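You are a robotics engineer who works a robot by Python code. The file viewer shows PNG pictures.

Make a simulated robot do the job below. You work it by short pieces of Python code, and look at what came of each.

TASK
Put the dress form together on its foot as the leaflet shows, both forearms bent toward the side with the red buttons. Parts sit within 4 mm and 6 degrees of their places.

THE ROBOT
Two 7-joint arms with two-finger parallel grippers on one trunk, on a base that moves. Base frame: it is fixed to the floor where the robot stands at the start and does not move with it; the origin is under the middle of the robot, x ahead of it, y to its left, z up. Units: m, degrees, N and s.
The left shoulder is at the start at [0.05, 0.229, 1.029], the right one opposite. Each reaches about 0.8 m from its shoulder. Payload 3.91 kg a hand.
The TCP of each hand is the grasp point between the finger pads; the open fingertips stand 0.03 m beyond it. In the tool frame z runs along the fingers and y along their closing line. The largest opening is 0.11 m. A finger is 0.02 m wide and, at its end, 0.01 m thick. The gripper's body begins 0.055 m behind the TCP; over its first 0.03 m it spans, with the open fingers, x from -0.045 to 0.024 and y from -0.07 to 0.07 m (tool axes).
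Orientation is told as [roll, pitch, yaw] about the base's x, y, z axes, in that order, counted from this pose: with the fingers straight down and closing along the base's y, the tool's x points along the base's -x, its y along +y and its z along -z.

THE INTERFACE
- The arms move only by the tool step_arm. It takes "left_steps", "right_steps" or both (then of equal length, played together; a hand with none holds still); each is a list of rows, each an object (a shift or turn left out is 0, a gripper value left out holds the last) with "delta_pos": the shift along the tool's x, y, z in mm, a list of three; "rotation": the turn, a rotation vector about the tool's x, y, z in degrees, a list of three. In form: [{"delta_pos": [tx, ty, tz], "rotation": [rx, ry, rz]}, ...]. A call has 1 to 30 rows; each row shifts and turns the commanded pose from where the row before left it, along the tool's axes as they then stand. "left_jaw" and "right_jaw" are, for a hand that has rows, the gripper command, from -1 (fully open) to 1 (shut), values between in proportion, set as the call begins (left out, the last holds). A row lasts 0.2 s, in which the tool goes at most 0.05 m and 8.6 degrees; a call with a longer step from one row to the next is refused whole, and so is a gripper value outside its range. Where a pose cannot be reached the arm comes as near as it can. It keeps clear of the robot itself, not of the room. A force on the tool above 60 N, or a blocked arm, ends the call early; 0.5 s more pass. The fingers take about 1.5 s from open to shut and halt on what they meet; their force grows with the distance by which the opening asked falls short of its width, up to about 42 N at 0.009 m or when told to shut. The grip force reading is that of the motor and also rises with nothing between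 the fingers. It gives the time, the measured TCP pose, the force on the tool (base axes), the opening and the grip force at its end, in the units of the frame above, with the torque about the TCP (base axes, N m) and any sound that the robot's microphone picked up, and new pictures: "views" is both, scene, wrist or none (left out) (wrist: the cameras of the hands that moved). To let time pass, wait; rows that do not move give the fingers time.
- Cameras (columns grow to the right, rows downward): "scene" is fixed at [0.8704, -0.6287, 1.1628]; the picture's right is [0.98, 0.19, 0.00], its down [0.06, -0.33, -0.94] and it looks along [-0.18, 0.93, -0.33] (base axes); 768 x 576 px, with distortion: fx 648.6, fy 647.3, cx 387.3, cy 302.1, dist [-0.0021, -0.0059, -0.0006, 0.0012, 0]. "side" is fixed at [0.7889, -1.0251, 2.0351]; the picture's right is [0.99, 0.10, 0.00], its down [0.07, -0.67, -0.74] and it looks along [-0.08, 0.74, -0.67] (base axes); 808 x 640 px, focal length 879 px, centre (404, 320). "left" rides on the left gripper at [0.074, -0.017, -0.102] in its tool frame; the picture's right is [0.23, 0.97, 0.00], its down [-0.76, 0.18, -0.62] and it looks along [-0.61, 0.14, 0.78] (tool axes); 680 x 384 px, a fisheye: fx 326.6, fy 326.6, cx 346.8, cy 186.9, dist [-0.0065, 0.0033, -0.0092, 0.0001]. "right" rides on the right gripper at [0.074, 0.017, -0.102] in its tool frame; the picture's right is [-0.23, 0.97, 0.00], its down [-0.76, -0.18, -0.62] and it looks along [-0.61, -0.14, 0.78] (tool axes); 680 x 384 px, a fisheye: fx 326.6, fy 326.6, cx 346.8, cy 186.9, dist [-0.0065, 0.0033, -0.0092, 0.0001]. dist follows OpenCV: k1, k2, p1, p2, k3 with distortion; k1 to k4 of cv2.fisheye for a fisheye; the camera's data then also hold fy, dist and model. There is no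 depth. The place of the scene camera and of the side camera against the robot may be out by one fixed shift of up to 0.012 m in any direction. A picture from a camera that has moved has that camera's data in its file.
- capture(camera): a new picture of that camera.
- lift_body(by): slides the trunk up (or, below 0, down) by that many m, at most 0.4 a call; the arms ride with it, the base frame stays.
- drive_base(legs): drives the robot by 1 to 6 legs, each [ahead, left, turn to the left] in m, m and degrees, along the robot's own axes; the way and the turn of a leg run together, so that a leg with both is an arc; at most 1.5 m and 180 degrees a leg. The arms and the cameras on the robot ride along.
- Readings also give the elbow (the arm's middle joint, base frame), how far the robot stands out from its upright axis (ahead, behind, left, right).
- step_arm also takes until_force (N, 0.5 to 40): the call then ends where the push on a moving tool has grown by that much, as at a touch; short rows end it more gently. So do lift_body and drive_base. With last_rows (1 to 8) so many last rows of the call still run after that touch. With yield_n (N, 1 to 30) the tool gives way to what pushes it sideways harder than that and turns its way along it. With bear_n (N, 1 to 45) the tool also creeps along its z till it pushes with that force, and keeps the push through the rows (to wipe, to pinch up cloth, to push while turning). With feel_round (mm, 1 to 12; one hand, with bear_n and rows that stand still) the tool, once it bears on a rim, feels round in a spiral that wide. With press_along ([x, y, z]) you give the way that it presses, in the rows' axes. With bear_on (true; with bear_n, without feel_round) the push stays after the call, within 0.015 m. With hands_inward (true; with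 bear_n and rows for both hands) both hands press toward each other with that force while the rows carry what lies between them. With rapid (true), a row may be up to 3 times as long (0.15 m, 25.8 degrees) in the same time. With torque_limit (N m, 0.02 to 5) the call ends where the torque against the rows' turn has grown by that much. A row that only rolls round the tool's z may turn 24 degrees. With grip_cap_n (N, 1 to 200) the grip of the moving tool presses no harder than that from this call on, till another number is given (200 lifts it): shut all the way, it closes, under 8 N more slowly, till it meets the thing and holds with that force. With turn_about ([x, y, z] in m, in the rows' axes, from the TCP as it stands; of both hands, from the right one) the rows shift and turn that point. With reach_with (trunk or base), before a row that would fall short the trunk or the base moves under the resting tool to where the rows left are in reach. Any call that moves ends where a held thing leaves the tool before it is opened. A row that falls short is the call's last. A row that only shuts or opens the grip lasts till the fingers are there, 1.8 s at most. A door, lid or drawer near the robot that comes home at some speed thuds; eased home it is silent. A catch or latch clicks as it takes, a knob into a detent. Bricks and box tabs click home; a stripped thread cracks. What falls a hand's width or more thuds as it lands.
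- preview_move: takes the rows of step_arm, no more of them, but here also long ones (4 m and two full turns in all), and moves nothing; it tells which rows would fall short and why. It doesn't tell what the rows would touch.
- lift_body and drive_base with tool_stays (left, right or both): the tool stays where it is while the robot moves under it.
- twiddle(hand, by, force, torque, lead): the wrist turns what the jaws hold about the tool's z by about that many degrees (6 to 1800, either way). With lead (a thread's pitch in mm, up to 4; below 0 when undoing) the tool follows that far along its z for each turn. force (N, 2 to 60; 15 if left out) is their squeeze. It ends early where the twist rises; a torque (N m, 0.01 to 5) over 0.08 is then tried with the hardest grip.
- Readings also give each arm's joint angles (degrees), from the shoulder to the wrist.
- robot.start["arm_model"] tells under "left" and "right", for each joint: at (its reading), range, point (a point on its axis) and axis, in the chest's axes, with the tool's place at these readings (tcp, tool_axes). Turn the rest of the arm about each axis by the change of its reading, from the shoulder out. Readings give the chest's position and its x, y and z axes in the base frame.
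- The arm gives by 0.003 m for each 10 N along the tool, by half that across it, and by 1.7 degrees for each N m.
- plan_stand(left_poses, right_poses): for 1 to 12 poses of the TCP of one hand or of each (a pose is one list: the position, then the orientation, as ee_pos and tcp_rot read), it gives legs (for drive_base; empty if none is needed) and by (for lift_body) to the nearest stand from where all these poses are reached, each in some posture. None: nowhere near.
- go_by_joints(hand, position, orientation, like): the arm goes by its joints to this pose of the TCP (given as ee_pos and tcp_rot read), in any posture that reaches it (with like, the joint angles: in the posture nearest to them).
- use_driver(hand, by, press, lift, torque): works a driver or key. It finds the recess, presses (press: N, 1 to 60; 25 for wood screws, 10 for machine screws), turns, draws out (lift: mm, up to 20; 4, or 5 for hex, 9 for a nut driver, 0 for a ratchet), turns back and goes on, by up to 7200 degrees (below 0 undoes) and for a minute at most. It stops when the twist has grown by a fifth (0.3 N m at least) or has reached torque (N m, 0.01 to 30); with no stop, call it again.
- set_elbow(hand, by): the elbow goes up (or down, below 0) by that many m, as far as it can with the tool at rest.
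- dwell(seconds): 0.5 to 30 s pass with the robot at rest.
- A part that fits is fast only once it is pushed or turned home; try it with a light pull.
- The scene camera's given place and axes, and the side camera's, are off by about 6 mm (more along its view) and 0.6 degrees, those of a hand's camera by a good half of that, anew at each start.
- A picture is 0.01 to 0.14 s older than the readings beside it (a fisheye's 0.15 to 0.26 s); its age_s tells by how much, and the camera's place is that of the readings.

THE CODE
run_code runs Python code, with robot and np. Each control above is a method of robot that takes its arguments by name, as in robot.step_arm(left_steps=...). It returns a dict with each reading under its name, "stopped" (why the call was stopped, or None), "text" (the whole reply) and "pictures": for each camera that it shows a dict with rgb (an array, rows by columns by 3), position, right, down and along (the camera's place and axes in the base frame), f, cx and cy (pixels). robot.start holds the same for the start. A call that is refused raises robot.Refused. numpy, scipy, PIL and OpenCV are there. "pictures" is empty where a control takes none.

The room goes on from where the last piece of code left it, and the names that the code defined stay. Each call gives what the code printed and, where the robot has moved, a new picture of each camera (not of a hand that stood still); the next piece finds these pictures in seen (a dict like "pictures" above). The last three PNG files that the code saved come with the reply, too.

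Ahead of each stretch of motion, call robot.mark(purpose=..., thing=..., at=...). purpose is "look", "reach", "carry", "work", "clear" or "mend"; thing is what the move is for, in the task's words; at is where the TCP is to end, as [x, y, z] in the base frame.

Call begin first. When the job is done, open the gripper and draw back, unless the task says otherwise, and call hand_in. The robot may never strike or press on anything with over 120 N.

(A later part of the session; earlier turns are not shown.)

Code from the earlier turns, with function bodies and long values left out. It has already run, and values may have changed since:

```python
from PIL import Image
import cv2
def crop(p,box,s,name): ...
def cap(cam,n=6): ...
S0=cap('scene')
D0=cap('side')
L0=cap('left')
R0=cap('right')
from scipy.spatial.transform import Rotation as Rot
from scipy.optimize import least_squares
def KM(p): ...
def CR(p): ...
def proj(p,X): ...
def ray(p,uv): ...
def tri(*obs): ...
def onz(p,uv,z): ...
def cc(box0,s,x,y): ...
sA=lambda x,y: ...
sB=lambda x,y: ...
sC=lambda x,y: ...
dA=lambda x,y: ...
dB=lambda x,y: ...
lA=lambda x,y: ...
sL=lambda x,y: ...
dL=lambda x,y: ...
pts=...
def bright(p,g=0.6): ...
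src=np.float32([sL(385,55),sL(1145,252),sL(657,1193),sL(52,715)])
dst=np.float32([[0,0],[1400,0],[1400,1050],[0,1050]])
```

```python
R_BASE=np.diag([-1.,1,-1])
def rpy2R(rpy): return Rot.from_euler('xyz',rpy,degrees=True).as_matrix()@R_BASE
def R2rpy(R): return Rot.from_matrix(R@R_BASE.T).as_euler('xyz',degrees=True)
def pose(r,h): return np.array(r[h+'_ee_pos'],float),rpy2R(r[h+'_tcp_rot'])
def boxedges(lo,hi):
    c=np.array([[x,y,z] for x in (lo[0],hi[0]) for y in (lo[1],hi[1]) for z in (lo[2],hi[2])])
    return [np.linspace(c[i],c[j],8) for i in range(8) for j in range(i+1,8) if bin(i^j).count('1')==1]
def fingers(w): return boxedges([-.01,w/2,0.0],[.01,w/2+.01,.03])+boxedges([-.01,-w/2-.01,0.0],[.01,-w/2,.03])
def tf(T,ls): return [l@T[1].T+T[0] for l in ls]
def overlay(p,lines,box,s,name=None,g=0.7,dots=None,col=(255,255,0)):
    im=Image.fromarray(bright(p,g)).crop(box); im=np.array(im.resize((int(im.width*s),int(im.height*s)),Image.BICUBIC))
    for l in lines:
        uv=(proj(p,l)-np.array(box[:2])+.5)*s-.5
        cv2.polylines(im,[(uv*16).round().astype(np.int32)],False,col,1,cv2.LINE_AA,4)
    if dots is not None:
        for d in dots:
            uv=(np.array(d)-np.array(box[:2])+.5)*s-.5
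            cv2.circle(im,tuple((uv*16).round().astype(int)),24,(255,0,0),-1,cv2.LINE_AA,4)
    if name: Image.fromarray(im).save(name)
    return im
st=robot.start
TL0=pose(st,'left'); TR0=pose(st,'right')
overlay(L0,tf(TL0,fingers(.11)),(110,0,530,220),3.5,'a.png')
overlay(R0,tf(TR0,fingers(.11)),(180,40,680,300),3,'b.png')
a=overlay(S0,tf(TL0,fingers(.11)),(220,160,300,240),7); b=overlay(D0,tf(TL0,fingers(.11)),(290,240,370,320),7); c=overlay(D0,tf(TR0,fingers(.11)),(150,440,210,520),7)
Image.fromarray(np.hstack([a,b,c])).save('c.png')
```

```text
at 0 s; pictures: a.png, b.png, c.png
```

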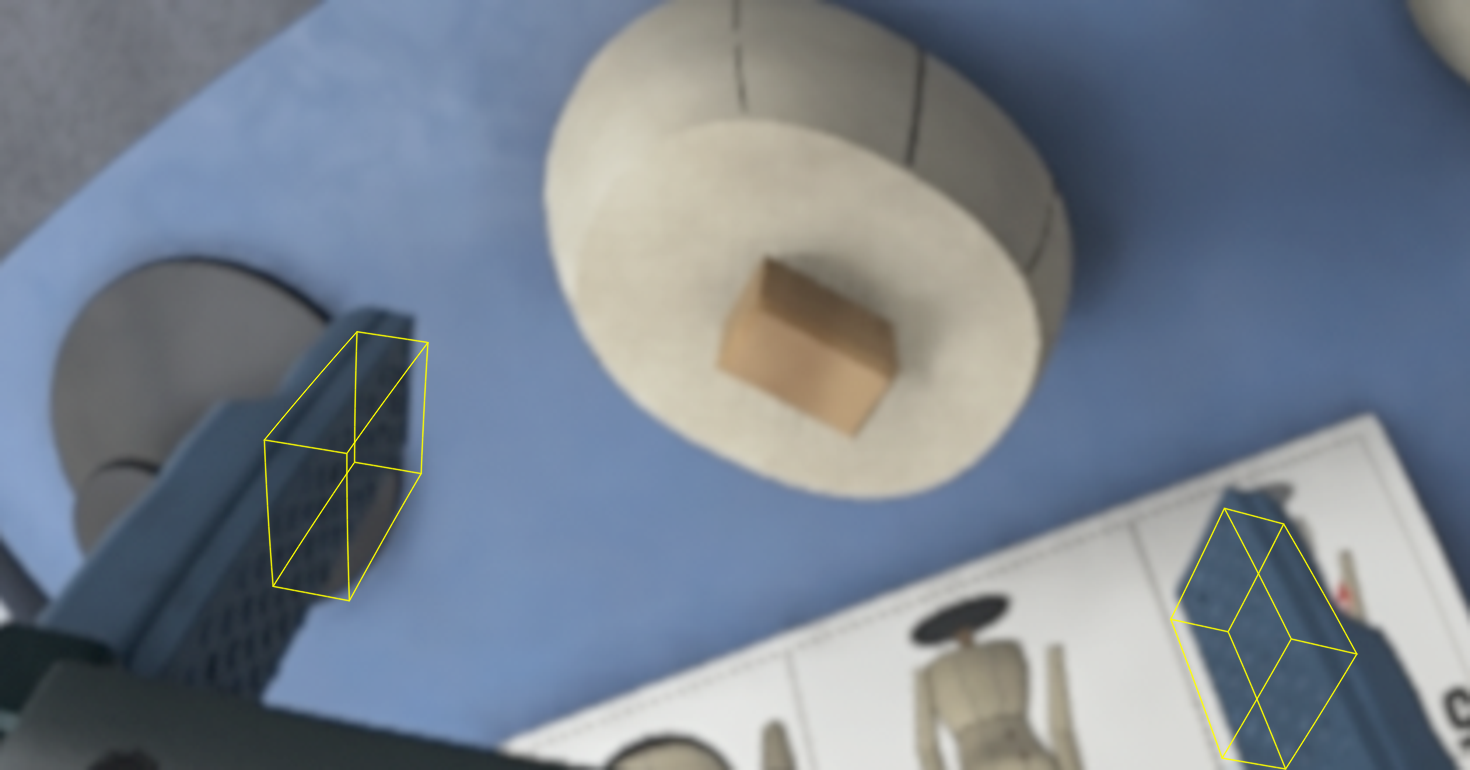

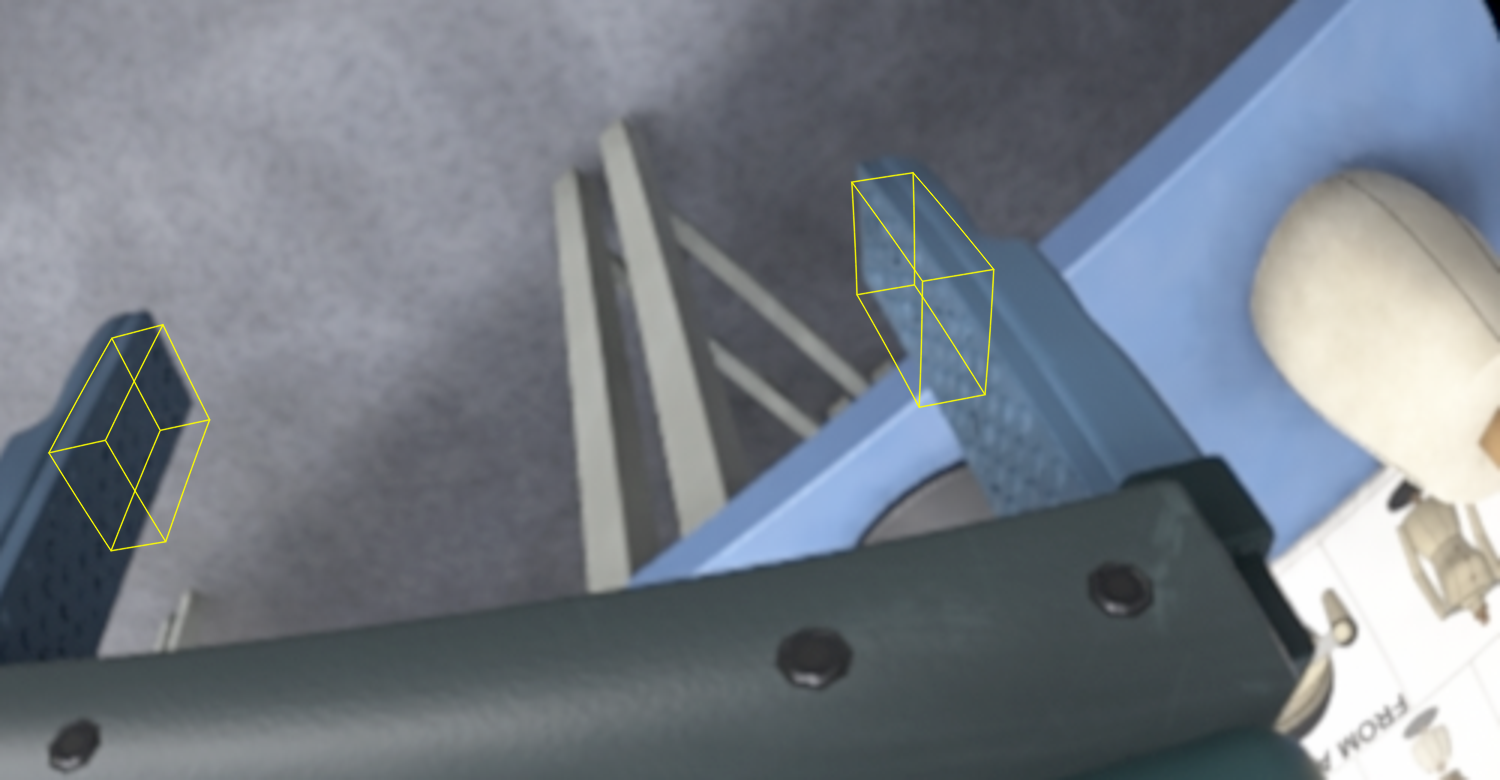

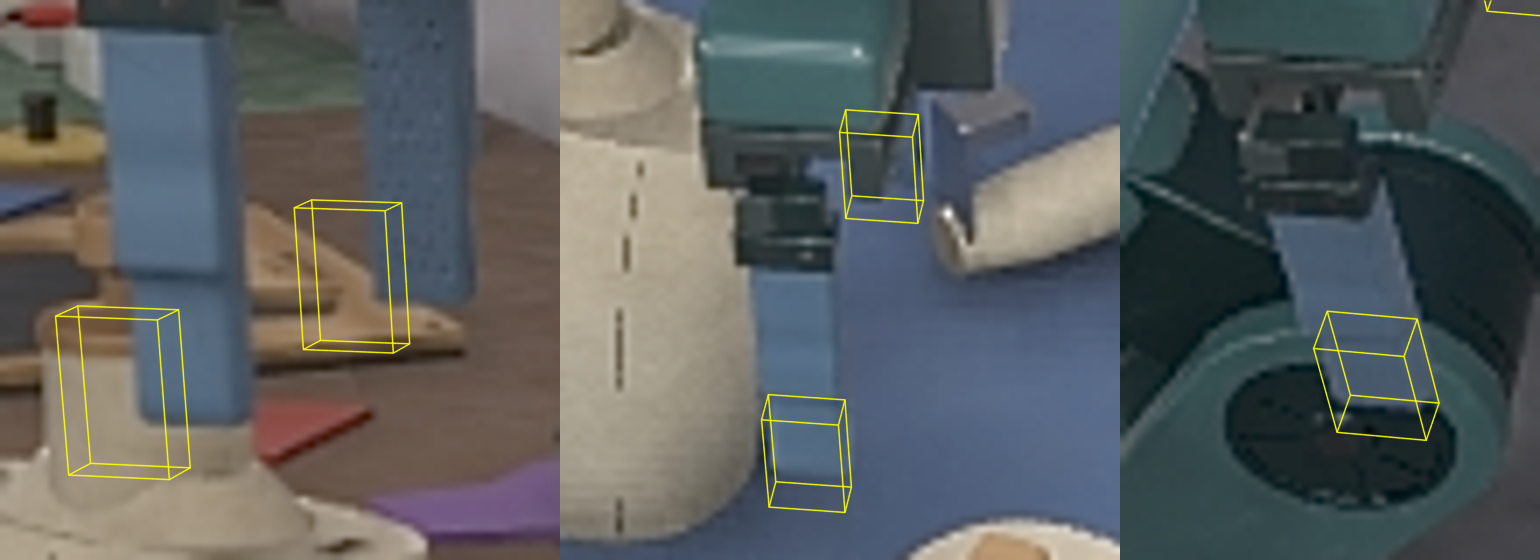

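```python
for p,n in ((S0,'scene'),(D0,'side'),(L0,'left'),(R0,'right')): p['cam']=n
CAL={n:np.zeros(6) for n in ('scene','side','left','right')}
def C(p,cal=None):
    c=(cal or CAL)[p['cam']]; R=CR(p); q=dict(p)
    q['position']=p['position']+R.T@c[:3]
    R2=(R.T@Rot.from_rotvec(c[3:]).as_matrix()).T
    q['right'],q['down'],q['along']=R2; return q
def W(T,x): return T[0]+T[1]@np.array(x,float)
lB=lambda x,y:cc((110,0),3.5,x,y); rB=lambda x,y:cc((180,40),3,x,y)
sD=lambda x,y:cc((220,160),7,x,y); dD=lambda x,y:cc((290,240),7,x-560,y); dE=lambda x,y:cc((150,440),7,x-1120,y)
known=[(S0,sD(190,424),W(TL0,[0,-.065,.03])),(S0,sD(424,303),W(TL0,[0,.055,.03])),
 (D0,dD(810,475),W(TL0,[0,-.065,.03])),(D0,dE(1380,408),W(TR0,[0,-.065,.03])),
 (L0,lB(415,316),W(TL0,[.009,-.055,.03])),(L0,lB(408,432),W(TL0,[-.009,-.055,.03])),(L0,lB(1229,487),W(TL0,[.009,.055,.03])),(L0,lB(1177,590),W(TL0,[-.009,.055,.03])),
 (R0,rB(149,310),W(TR0,[.009,-.055,.03])),(R0,rB(194,402),W(TR0,[-.009,-.055,.03])),(R0,rB(857,166),W(TR0,[.009,.055,.03])),(R0,rB(860,272),W(TR0,[-.009,.055,.03]))]
pts['hip tenon top'].append((L0,lB(808,378)))
pts['hip seam L']=[(L0,lB(912,165))]
del pts['hip seam L']; del pts['armR tip']
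pts['tenon base corner']=[(S0,sA(490,602)),(D0,dA(567,757)),(L0,lB(766,257))]
pts['purple']=[(S0,(180,219)),(D0,(188,169))]
def ba():
    names=list(pts); cams=list(CAL)
    x0=np.concatenate([CAL[c] for c in cams]+[tri(*[(C(p),uv) for p,uv in pts[n]])[0] for n in names])
    def res(x):
        cal={c:x[6*i:6*i+6] for i,c in enumerate(cams)}; r=[]
        for c in cams:
            s=(.007,np.radians(.5)) if c in('scene','side') else (.002,np.radians(.3))
            r+=list(cal[c][:3]/s[0])+list(cal[c][3:]/s[1])
        for p,uv,X in known: r+=list((proj(C(p,cal),X)[0]-uv)/(1.5 if p['cam'] in('left','right') else .7))
        for i,n in enumerate(names):
            for p,uv in pts[n]: r+=list((proj(C(p,cal),x[24+3*i:27+3*i])[0]-uv)/.7)
        return np.array(r)
    s=least_squares(res,x0,loss='soft_l1',x_scale=.01)
    for i,c in enumerate(cams): CAL[c]=s.x[6*i:6*i+6]; print(c,CAL[c][:3]*1000,np.degrees(CAL[c][3:]))
    for p,uv,X in known: print(p['cam'],(proj(C(p),X)[0]-uv).round(1),end=';')
    print()
    for n in names: print(n,*tri(*[(C(p),uv) for p,uv in pts[n]]))
ba()
```

```text
scene [-3.0219  3.2     6.6576] [-0.2452 -0.6765 -0.6529]
side [ 1.7784 -0.5515  5.4323] [-0.3466 -0.0999  0.0988]
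left [0.1528 2.7674 3.4936] [-0.2139  0.0907 -0.0413]
right [0.7291 1.8842 4.3247] [-0.0981  0.0668 -0.0542]
scene [-0.2  0.2];scene [-0.7  0.1];side [-0.2 -0. ];side [ 0.3 -0.2];left [0.5 0.3];left [0.6 1.8];left [-0.8 -0. ];left [-0.  -0.1];right [0.7 0.9];right [ 0.1 -0.3];right [-0.5  0.2];right [ 0.1 -0.2];
foot top [0.6993 0.0011 0.8284] [array([ 0.2, -0.1]), array([-0.1,  0. ])]
hip tenon top [0.5535 0.2186 0.8756] [array([0. , 0.3]), array([-0. , -0.3]), array([-0.4, -0.1])]
leaf BL [0.5783 0.4508 0.7252] [array([-0.2,  0.1]), array([-0.2,  0.5]), array([0.5, 1. ])]
leaf BR [0.8438 0.1313 0.7198] [array([-0.3,  0. ]), array([ 0.2, -0. ])]
leaf TL [0.6943 0.5489 0.983 ] [array([-0.,  0.]), array([ 0., -0.])]
leaf TR [0.9593 0.2191 0.9851] [array([0.3, 0. ]), array([-0.2, -0. ])]
leaf base [0.9917 0.2477 0.723 ] [array([0.3, 0. ]), array([-0.2, -0. ])]
armR top [0.9019 0.0361 0.7419] [array([0.1, 0. ]), array([-0.1, -0. ])]
armR plate corner [0.9094 0.0291 0.7967] [array([-0., -0.]), array([0., 0.])]
chest hole L [0.3197 0.463  0.8794] [array([ 0., -0.]), array([-0.,  0.])]
chest hole R [0.4431 0.4097 0.8808] [array([ 0.4, -0.2]), array([-0.1, -0.8])]
armL top [0.4896 0.5171 0.7465] [array([-0.1,  0.2]), array([0.2, 0.3])]
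armL peg [0.5127 0.5415 0.7859] [array([-0.6,  0.1]), array([ 0.7, -0.5]), array([-0.4, -0.5])]
cone [ 1.0341 -0.0447  0.911 ] [array([-0.4, -0.1]), array([0.2, 0.1])]
table corner [0.1261 0.5479 0.7174] [array([ 0.6, -0.3]), array([-0.4,  0.3])]
tenon base corner [0.5378 0.2048 0.8458] [array([ 0.4, -0.4]), array([0. , 0.2]), array([ 0. , -0.7])]
purple [0.0396 0.8265 0.8025] [array([-0.4,  0.2]), array([ 0.4, -0.2])]
at 0 s; pictures: none, as the robot has not moved
```

```python
S,D,L=C(S0),C(D0),C(L0)
print('knee?',tri((S,(57,550)),(D,(165,612))),tri((S,(57,550)),(D,(181,502))))
e1=onz(D,(197,265),.72); e2=onz(D,(403,558),.72); e3=onz(D,(668,414),.72); print(e1,e2,e3, onz(S,(283,574),.72))
t=(e1-e2)[:2]; print('heading',np.degrees(np.arctan2(t[1],t[0]))-90, np.degrees(np.arctan2(*(e3-e2)[1::-1])))
print('cone2',onz(D,(661,481),.911),'white',onz(D,(571,575),.72),'black',onz(D,(501,590),.73))
print('leg foot',onz(D,(256,461),0),onz(S,(212,567),0),onz(C(R0),(387,80),0),onz(C(R0),(370,97),0))
crop(bright(D0,.5),(0,280,480,640),3,'a.png')
crop(bright(S0,.5),(0,380,300,576),4,'b.png')
```

```text
knee? (array([ 0.3502, -0.2155,  0.6503]), [array([-94.3,  54.4]), array([ 41.5, -39.3])]) (array([0.1756, 0.0904, 0.4223]), [array([-3.3,  3.1]), array([ 1.6, -2.4])])
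[0.1281 0.546  0.72  ] [ 0.6983 -0.194   0.72  ] [1.185  0.1835 0.72  ] [ 0.6789 -0.1779  0.72  ]
heading 37.61543366602477 37.79630994332711
cone2 [ 1.1004 -0.135   0.911 ] white [ 0.982  -0.1973  0.72  ] black [ 0.8653 -0.2434  0.73  ]
leg foot [0.1878 0.5367 0.    ] [0.1915 0.5415 0.    ] [ 0.7043 -0.1248  0.    ] [ 0.7547 -0.1938  0.    ]
at 0 s; pictures: a.png, b.png
```

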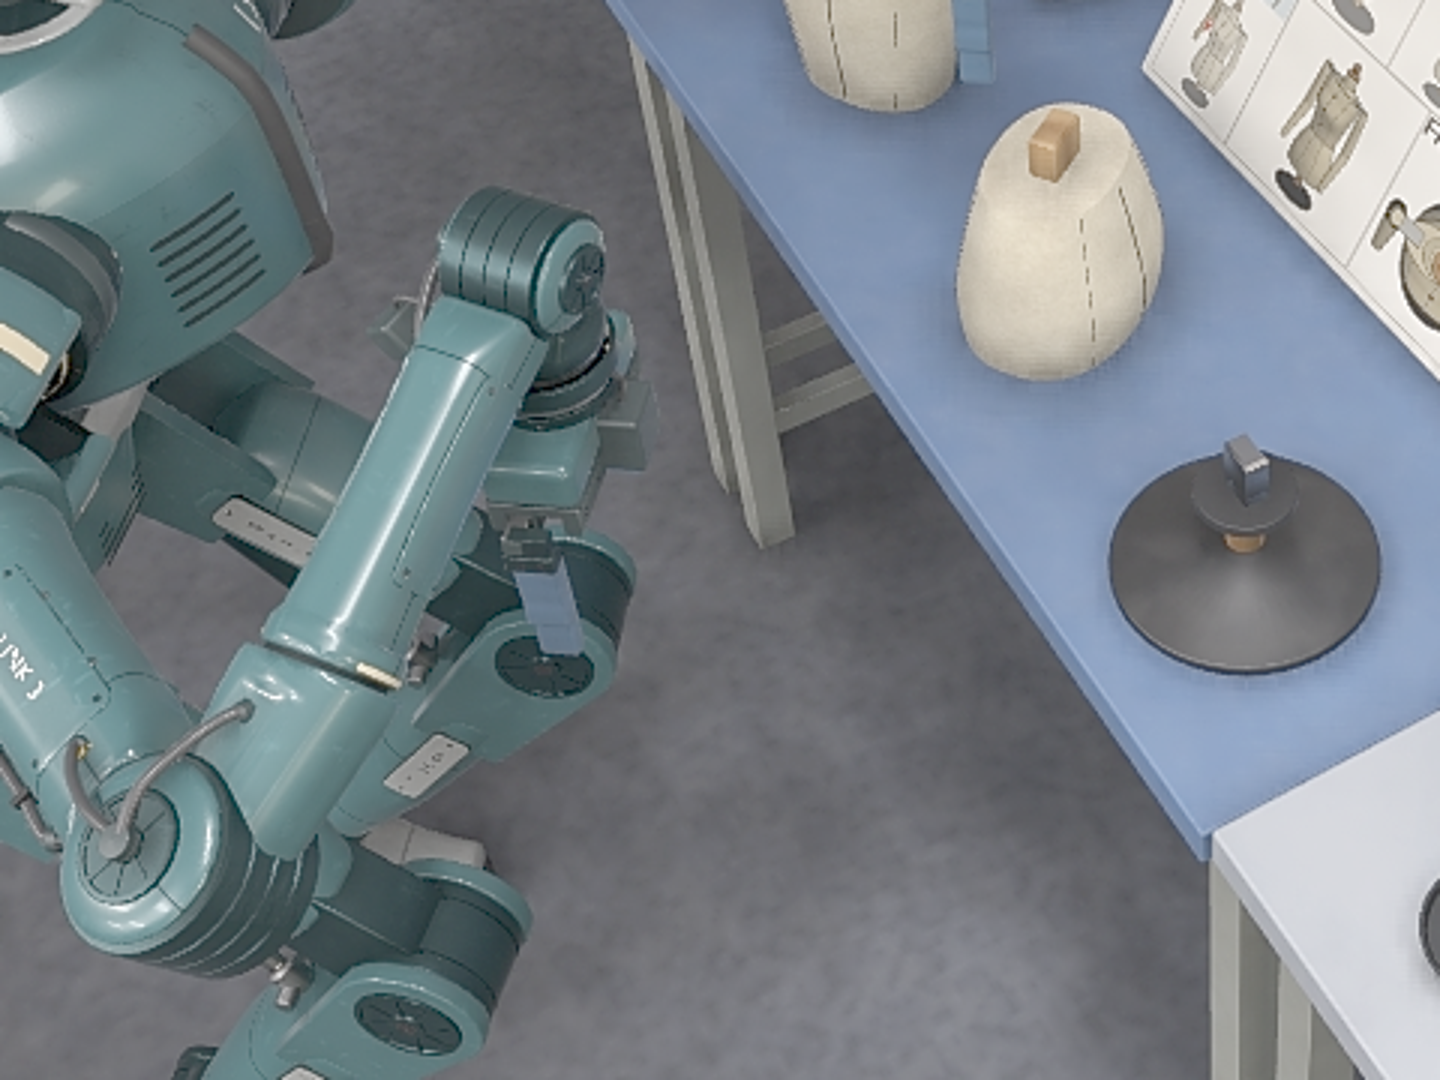

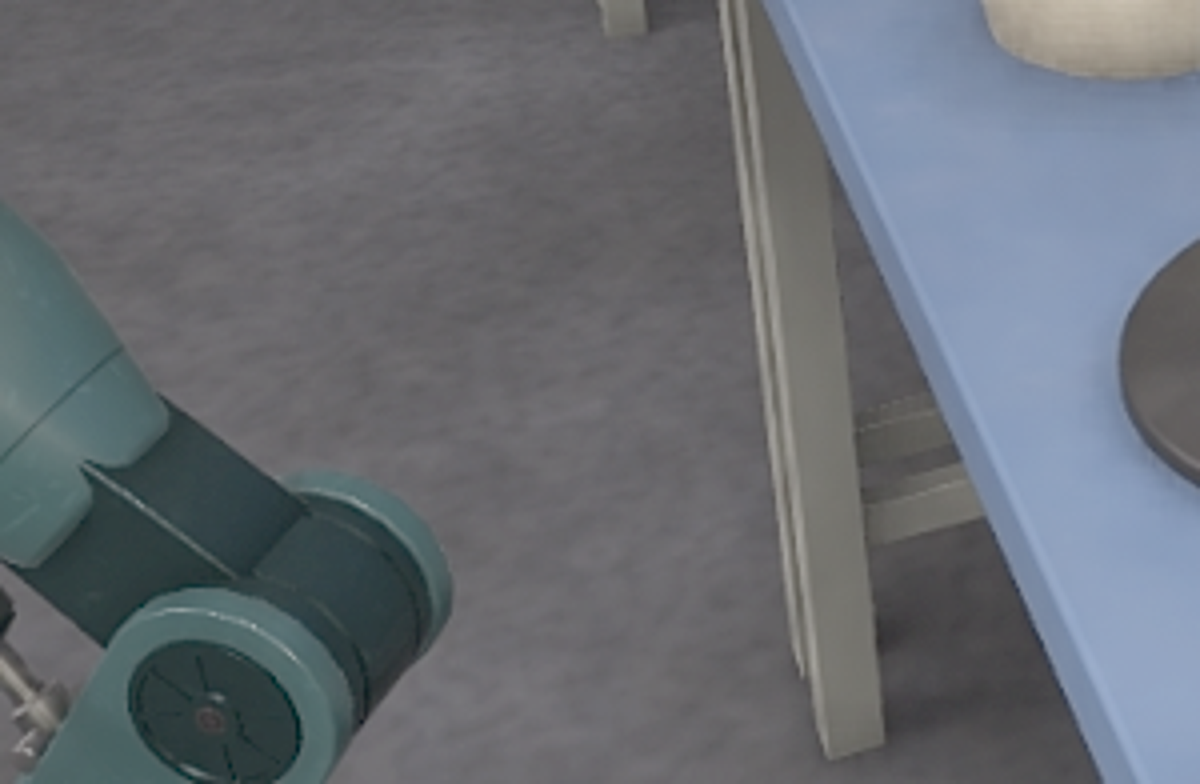

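```python
from scipy.ndimage import map_coordinates, gaussian_filter1d
TH=np.radians(37.7); RT=Rot.from_euler('z',TH).as_matrix()
def Rz(d): return Rot.from_euler('z',d,degrees=True).as_matrix()
def Rx(d): return Rot.from_euler('x',d,degrees=True).as_matrix()
def Ry(d): return Rot.from_euler('y',d,degrees=True).as_matrix()
def ring(a,b,z,n=49,e=2.,cy=0):
    t=np.linspace(0,2*np.pi,n); c,s=np.cos(t),np.sin(t)
    return np.stack([a*np.sign(c)*abs(c)**(2/e),cy+b*np.sign(s)*abs(s)**(2/e),z+0*t],1)
def foot_lines(x,y,yaw,z0=.72):
    return tf((np.array([x,y,z0]),Rz(yaw)),[ring(.085,.085,0),ring(.085,.085,.007),ring(.032,.032,.078),ring(.032,.032,.07)]+boxedges([-.016,-.008,.078],[.016,.008,.106]))
def hip_lines(x,y,yaw,z0=.72):
    return tf((np.array([x,y,z0]),Rz(yaw)),[ring(.078,.055,0),ring(.062,.044,.125)]+boxedges([-.018,-.01,.125],[.018,.01,.153]))
def chest_lines(x,y,yaw,z0=.72):
    return tf((np.array([x,y,z0]),Rz(yaw)),[ring(.062,.044,0),ring(.085,.035,.16),ring(.027,.027,.208),ring(.018,.018,.24)]+boxedges([.062,-.009,.16],[.072,.009,.16])+boxedges([-.072,-.009,.16],[-.062,.009,.16]))
ls=foot_lines(.6993,.0011,122)+hip_lines(.5535,.2186,75)+chest_lines(.3814,.4363,156.6)
overlay(S,ls,(190,180,440,525),4,'a.png'); overlay(D,ls,(240,200,470,510),4.5,'b.png'); overlay(L,ls,(100,0,680,200),2.6,'c.png');
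```

```text
at 0 s; pictures: a.png, b.png, c.png
```

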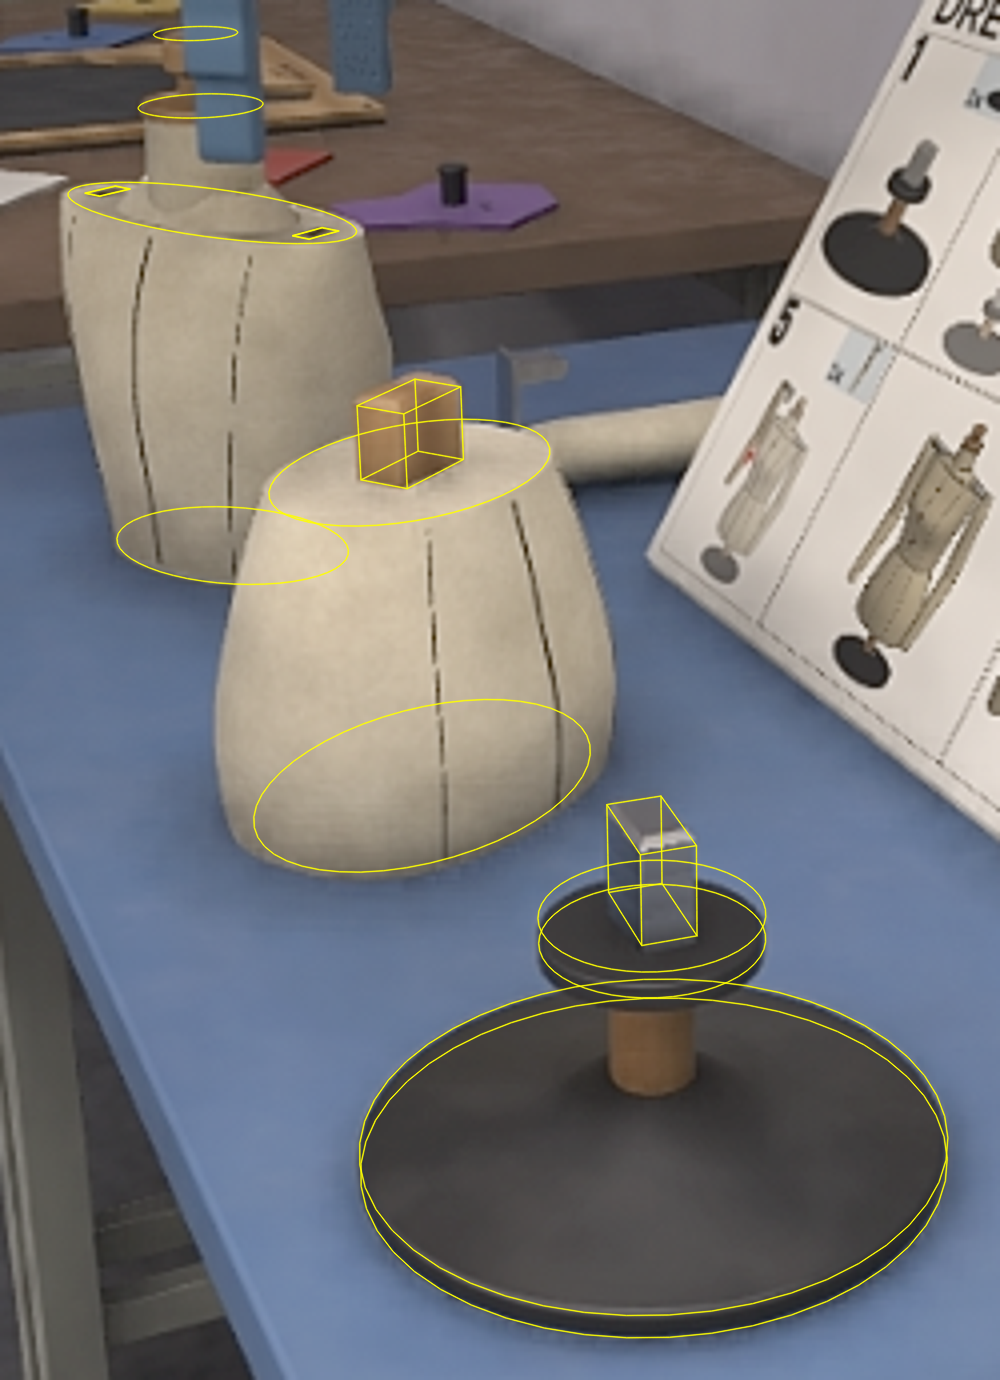

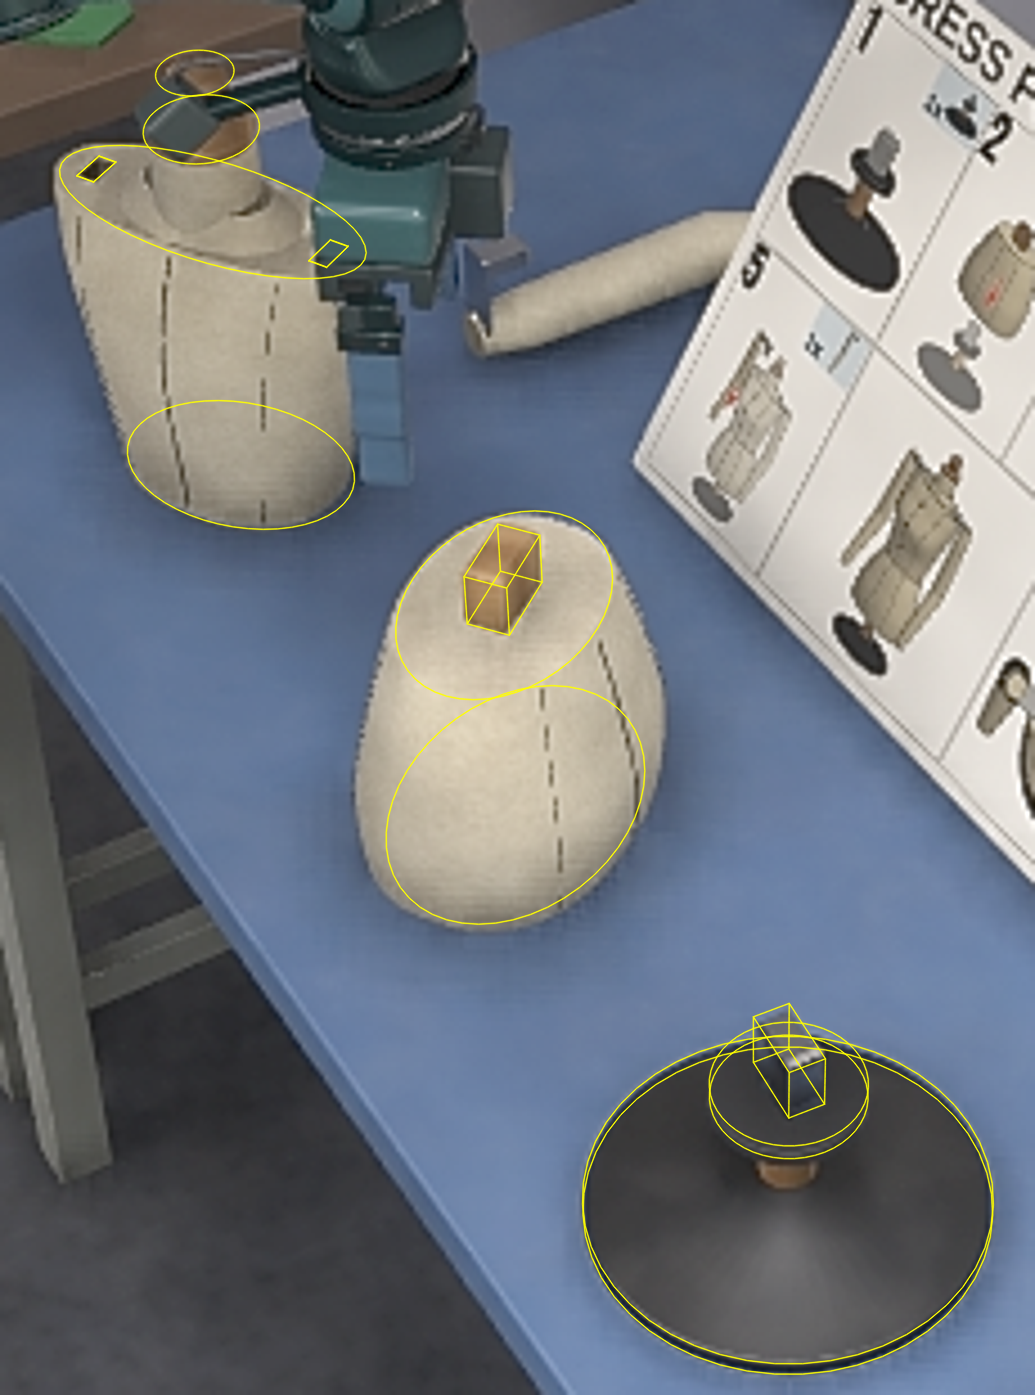

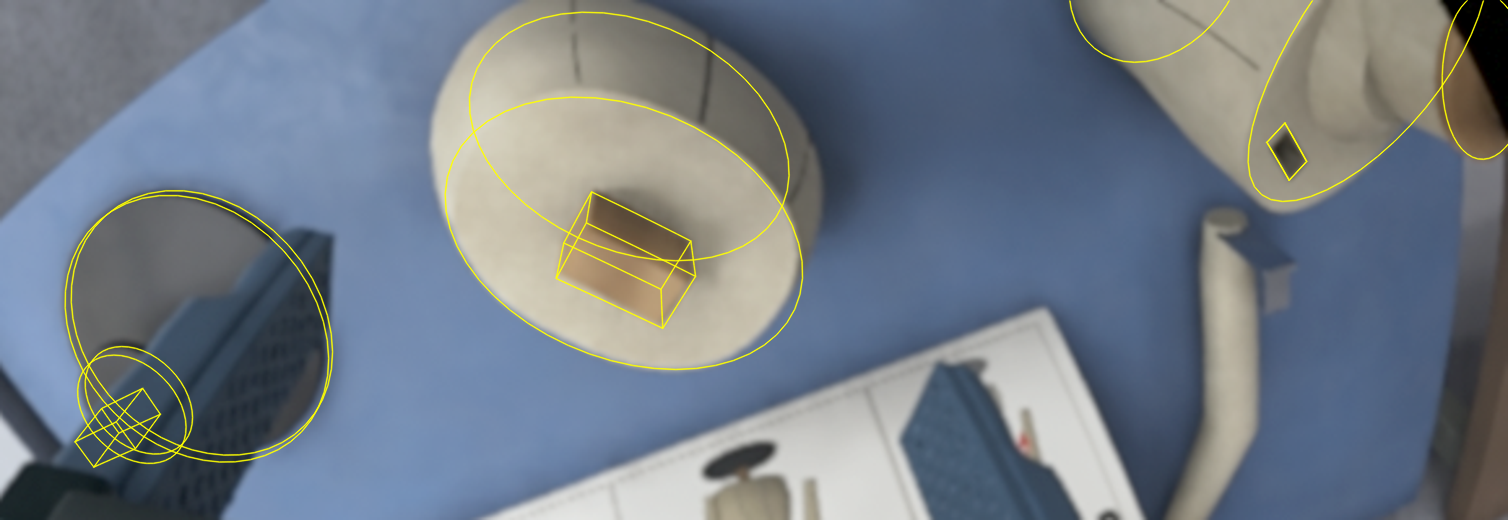

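```python
tt=lambda X: RT.T@np.array(X,float)
tb=lambda X: RT@np.array(X,float)
for n,X in dict(foot=[.6993,.0011,.72],hips=[.5535,.2186,.72],chest=[.3814,.4363,.72],cone=[1.0341,-.0447,.911],cone2=[1.1004,-.135,.911],
  lBL=[0.5783,0.4508,0.7252],lBR=[0.8438,0.1313,0.7198],lTL=[0.6943,0.5489,0.983],lTR=[0.9593,0.2191,0.9851],
  Rtop=[.9019,.0361,.7419],Relb=onz(D,dB(1130,268),.737),Relb2=onz(S,sC(835,395),.737),Rtip=onz(D,dB(1270,75),.732),Ltop=[.4896,.5171,.7465],Lelb=onz(L,lA(1262,362),.737),Lelb2=onz(D,dA(872,300),.737),Lfore=onz(L,lA(1212,465),.734)).items(): print(n,tt(X))
AM=st['arm_model']
def fk(h,q):
    m=AM[h]; R=np.eye(3); t=np.zeros(3); P=[];A=[]
    for i in range(7):
        p=np.array(m['point'][i]); a=np.array(m['axis'][i]); a=a/np.linalg.norm(a)
        P.append(R@p+t); A.append(R@a)
        th=np.radians(q[i]-m['at'][i]); K=np.array([[0,-a[2],a[1]],[a[2],0,-a[0]],[-a[1],a[0],0]])
        Ri=np.eye(3)+np.sin(th)*K+(1-np.cos(th))*K@K
        t=R@(p-Ri@p)+t; R=R@Ri
    return R@np.array(m['tcp'])+t,R@np.array(m['tool_axes']).T,np.array(P),np.array(A)
def ik(h,p,R,q,it=40,null=0.):
    rg=np.array(AM[h]['range']); q=np.array(q,float); mid=rg.mean(1); half=(rg[:,1]-rg[:,0])/2
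    for k in range(it):
        x,Rq,P,A=fk(h,q); e=np.r_[p-x,.3*Rot.from_matrix(R@Rq.T).as_rotvec()]
        if np.linalg.norm(e)<2e-4 and k>2: break
        J=np.r_[np.cross(A,x-P).T,.3*A.T]; act=np.ones(7)
        for _ in range(3):
            Ja=J*act; Jp=Ja.T@np.linalg.inv(Ja@Ja.T+1e-4*np.eye(6))
            dq=Jp@e
            if k<3: dq=dq-null*act*((np.eye(7)-Jp@Ja)@(((q-mid)/half)**7))
            qn=q+np.degrees(dq); bad=((qn<rg[:,0])&(q<=rg[:,0]+1e-6))|((qn>rg[:,1])&(q>=rg[:,1]-1e-6))
            if not bad.any(): break
            act[bad]=0
        q=np.clip(q+np.clip(np.degrees(dq),-10,10),rg[:,0],rg[:,1])
    return q,np.linalg.norm(e)
def interp(T0,T1,s): return T0[0]+(T1[0]-T0[0])*s, T0[1]@Rot.from_rotvec(Rot.from_matrix(T0[1].T@T1[1]).as_rotvec()*s).as_matrix()
def sim(h,q,ch,ways,show=True):
    # ch: chest position in the table frame (heading = table normal); ways: (name,pos,R) in the table frame
    x,R,_,_=fk(h,q); T=(x+ch,R); out=[]; worst=0
    for n,p,R in ways:
        p=np.array(p,float)
        k=int(max(np.linalg.norm(p-T[0])/.04,Rot.from_matrix(T[1].T@R).magnitude()/.14))+1; em=0
        for i in range(1,k+1):
            Ti=interp(T,(p,R),i/k); q,e=ik(h,Ti[0]-ch,Ti[1],q,null=.1); em=max(em,e)
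        T=(p,R); P=fk(h,q)[2]+ch; worst=max(worst,em)
        if show: print(h,n,q.round(0),'err %.3f/%.3f'%(e,em),'elb',P[3].round(2),'wr',P[5].round(2))
    return q,worst
def RZX(z,x):
    z=np.array(z,float); z/=np.linalg.norm(z); x=np.array(x,float); x=x-z*(x@z); x/=np.linalg.norm(x); return np.stack([x,np.cross(z,x),z],1)
qL0=np.array(st['left_joint angles']); qR0=np.array(st['right_joint angles'])
for hz in (1.03,1.12,1.2):
  ch=np.array([.12,-.41,hz]); print(hz)
  dn=lambda yaw: rpy2R([0,0,yaw-37.7])
  q,_=sim('left',qL0,ch,[('hips',tt([.5535,.2186,.88]),dn(75)),('foot',tt([.6993,.0011,1.0]),dn(122)),('foot',tt([.6993,.0011,.955]),dn(122)),('chest',tt([.3814,.4363,1.03]),dn(66.6)),('chest',tt([.3814,.4363,.93]),dn(66.6)),('over',tt([.6993,.0011,1.18]),dn(32))])
```

```text
foot [ 0.554  -0.4268  0.72  ]
hips [ 0.5716 -0.1655  0.72  ]
chest [0.5686 0.112  0.72  ]
cone [ 0.7909 -0.6677  0.911 ]
cone2 [ 0.7881 -0.7797  0.911 ]
lBL [0.7332 0.003  0.7252]
lBR [ 0.7479 -0.4121  0.7198]
lTL [0.885  0.0097 0.983 ]
lTR [ 0.893  -0.4133  0.9851]
Rtop [ 0.7357 -0.523   0.7419]
Relb [ 0.8843 -0.5222  0.737 ]
Relb2 [ 0.8828 -0.525   0.737 ]
Rtip [ 1.003 -0.47   0.732]
Ltop [0.7036 0.1097 0.7465]
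Lelb [0.8547 0.1162 0.737 ]
Lelb2 [0.8512 0.1185 0.737 ]
Lfore [0.9507 0.0723 0.734 ]
1.03
left hips [ 91.  53. -84. 105.  92. -96.  89.] err 0.000/0.000 elb [0.37 0.06 1.04] wr [ 0.57 -0.17  1.07]
left foot [113.  10. -91.  83. 112. -96. 158.] err 0.000/0.000 elb [ 0.45 -0.15  1.15] wr [ 0.55 -0.43  1.19]
left foot [112.  11. -96.  87. 111. -89. 159.] err 0.000/0.000 elb [ 0.46 -0.14  1.14] wr [ 0.55 -0.43  1.15]
left chest [ 126.   66. -106.   67.   97. -111.   29.] err 0.000/0.000 elb [0.29 0.09 1.11] wr [0.57 0.11 1.22]
left chest [ 117.   73. -109.   77.   96.  -98.   32.] err 0.000/0.000 elb [0.27 0.11 1.07] wr [0.57 0.11 1.12]
left over [ 134.   -1.  -96.   51.  130. -112.   51.] err 0.000/0.000 elb [ 0.39 -0.21  1.24] wr [ 0.55 -0.43  1.37]
1.12
left hips [ 81.  53. -87. 105.  83. -87.  89.] err 0.000/0.000 elb [0.37 0.06 1.09] wr [ 0.57 -0.17  1.07]
left foot [ 98.  12. -88.  90.  98. -94. 163.] err 0.000/0.000 elb [ 0.47 -0.14  1.17] wr [ 0.55 -0.43  1.19]
left foot [ 96.  12. -93.  91.  96. -88. 163.] err 0.000/0.000 elb [ 0.48 -0.14  1.15] wr [ 0.55 -0.43  1.14]
left chest [ 109.   73.  -97.   76.   93. -102.   32.] err 0.000/0.000 elb [0.28 0.11 1.15] wr [0.57 0.11 1.22]
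left chest [  99.   75. -101.   79.   93.  -88.   33.] err 0.000/0.000 elb [0.27 0.11 1.13] wr [0.57 0.11 1.12]
left over [ 124.    7.  -91.   71.  122. -103.   62.] err 0.000/0.000 elb [ 0.43 -0.17  1.29] wr [ 0.55 -0.43  1.37]
1.2
left hips [ 73.  51. -91. 100.  77. -78.  88.] err 0.000/0.000 elb [0.37 0.05 1.14] wr [ 0.57 -0.17  1.07]
left foot [ 85.  12. -86.  91.  85. -93. 163.] err 0.000/0.000 elb [ 0.48 -0.14  1.17] wr [ 0.55 -0.43  1.19]
left foot [ 81.  12. -89.  90.  82. -89. 163.] err 0.000/0.000 elb [ 0.47 -0.14  1.15] wr [ 0.55 -0.43  1.14]
left chest [ 92.  75. -89.  79.  90. -93.  33.] err 0.000/0.000 elb [0.27 0.11 1.2 ] wr [0.57 0.11 1.22]
left chest [ 81.  74. -94.  77.  90. -78.  33.] err 0.000/0.000 elb [0.27 0.11 1.18] wr [0.57 0.11 1.12]
left over [112.  10. -88.  82. 111. -99.  68.] err 0.000/0.000 elb [ 0.46 -0.15  1.32] wr [ 0.55 -0.43  1.37]
at 0 s; pictures: none, as the robot has not moved
```

```python
LAST=[st]
def rep(r,hs=('left','right')):
    LAST[0]=r
    print('t',r['time'],'stopped',r['stopped'],'base',r['robot x, y, heading'],'chest',r['chest position'])
    for h in hs: print(h,r[h+'_ee_pos'],r[h+'_tcp_rot'],'F',r[h+'_contact_force'],'T',r[h+'_torque'],'w',r[h+'_width'],'g',r[h+'_finger_force'],'q',r[h+'_joint angles'],'elb',r[h+'_elbow'])
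    ex=[l for l in r['text'].split('\n') if l.split(':')[0] not in st]
    if ex: print(ex)
    return r
robot.mark(purpose='reach',thing='hips of the dress form',at=[.5535,.2186,.879])
r=rep(robot.lift_body(by=.14,tool_stays='left'))
r=rep(robot.drive_base(legs=[[.15,-.07,0]],tool_stays='left'))
print(r['stands out'])
```

```text
t 2.5 stopped None base [0.0005, 0.0025, 0.1] chest [0.0008, -0.0006, 1.1656]
left [0.5214, 0.2157, 0.9994] [0.0, 0.0, 0.0] F [-0.2, -0.4, -0.1] T [0.0, -0.02, 0.01] w 0.1099 g 0.1 q [81.9, 39.5, -73.6, 86.5, 82.9, -100.9, 45.4] elb [0.302, 0.4114, 1.1389]
right [0.3711, -0.1866, 1.0941] [0.0, 0.1, 0.0] F [0.0, -0.4, -0.4] T [0.01, -0.02, 0.0] w 0.1096 g 0.0 q [84.2, 46.2, -59.4, 118.7, -80.3, 115.1, -106.4] elb [0.2763, -0.439, 1.1533]
t 6.4 stopped None base [0.1449, -0.0665, 0.1] chest [0.1491, -0.0685, 1.1702]
left [0.5203, 0.2176, 1.0023] [0.0, 0.0, 0.0] F [0.4, 0.1, -0.2] T [0.01, 0.0, -0.04] w 0.1099 g 0.1 q [75.9, 68.7, -69.2, 122.9, 89.9, -99.2, 53.4] elb [0.328, 0.4429, 1.144]
right [0.5223, -0.2561, 1.0946] [0.0, 0.1, 0.0] F [0.2, 1.3, 0.6] T [-0.01, 0.07, 0.0] w 0.1096 g 0.1 q [83.9, 46.3, -59.5, 118.9, -80.6, 114.8, -106.5] elb [0.4278, -0.5122, 1.1523]
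[0.418, 0.295, 0.578, 0.511]
at 6 s; pictures: scene, right, side
```

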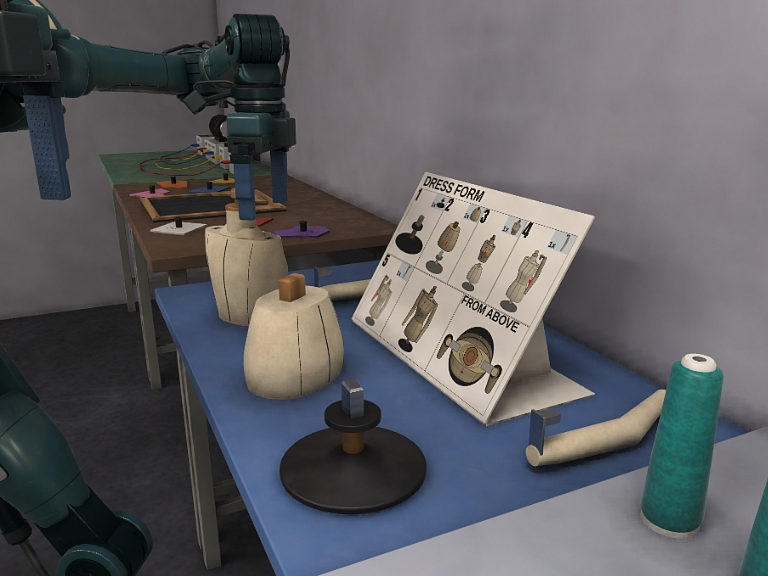

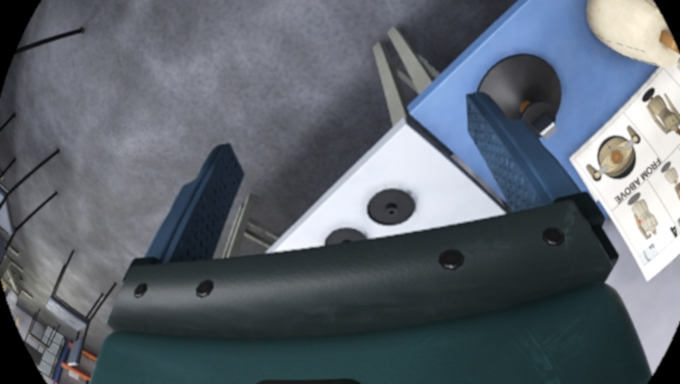

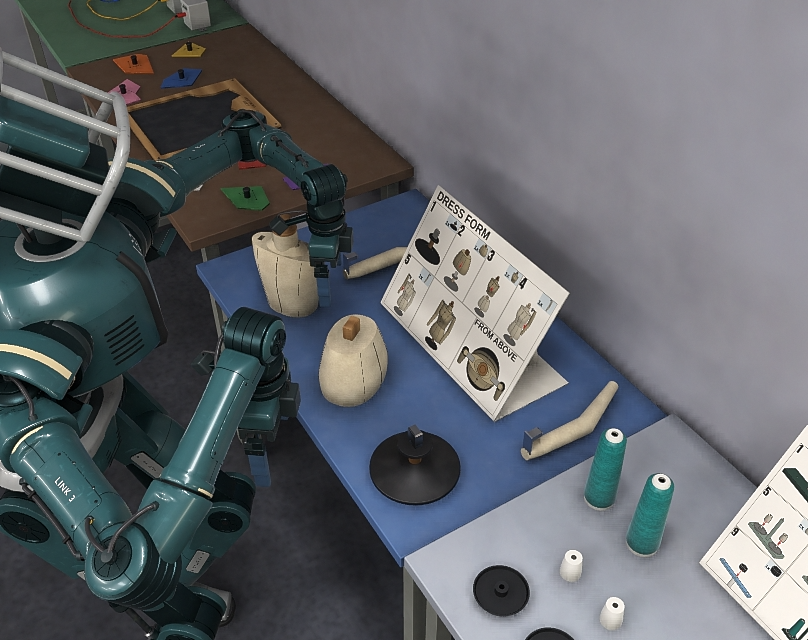

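```python
SH={}
def shot(name,cams=('scene','side','left','right'),n=4):
    d={}
    for c in cams: d[c]=cap(c,n); d[c]['cam']=c; d[c]['shot']=name
    d['r']=LAST[0]; SH[name]=d
    for h in('left','right'):
        if h in d:
            T=pose(d['r'],h); print(h,'cam in tool',T[1].T@(d[h]['position']-T[0]),d[h]['position'],np.degrees(Rot.from_matrix(T[1].T@CR(d[h]).T).as_rotvec()))
    return d
SH['0']=dict(scene=S0,side=D0,left=L0,right=R0,r=st)
for c in ('scene','side','left','right'): SH['0'][c]['shot']='0'
s1=shot('1')
print(robot.capture(camera='left')['text'])
g=lambda p:cv2.cvtColor(p['rgb'],cv2.COLOR_RGB2GRAY).astype(np.float32)
print(cv2.phaseCorrelate(g(L0)[0:150,250:430],g(s1['left'])[0:150,250:430],cv2.createHanningWindow((180,150),cv2.CV_32F)))
T1=pose(s1['r'],'right')
overlay(C(s1['right']),ls,(460,0,680,290),4.5,'a.png')
a=overlay(C(s1['scene']),tf(T1,fingers(.11)),(10,130,90,210),7); b=overlay(C(s1['side']),tf(T1,fingers(.11)),(220,420,300,500),7)
Image.fromarray(np.hstack([a,b])).save('b.png')
a=overlay(S0,[],(335,372,371,424),18); b=overlay(D0,[],(400,420,430,459),24); c=overlay(s1['right'],[],(524,104,563,143),24)
Image.fromarray(np.hstack([a,b,c])).resize((1536,624),Image.LANCZOS).save('c.png')
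```

```text
left cam in tool [ 0.075  -0.018  -0.1017] [0.4453 0.1996 1.104 ] [-32.6317 -25.7409  73.6956]
right cam in tool [ 0.0764  0.0176 -0.0996] [ 0.4461 -0.2385  1.1943] [-27.4633 -34.7222  98.6648]
taken
((-1.7106879207820924, 0.46077514912086315), 0.9590642649332682)
at 6 s; pictures: a.png, b.png, c.png
```

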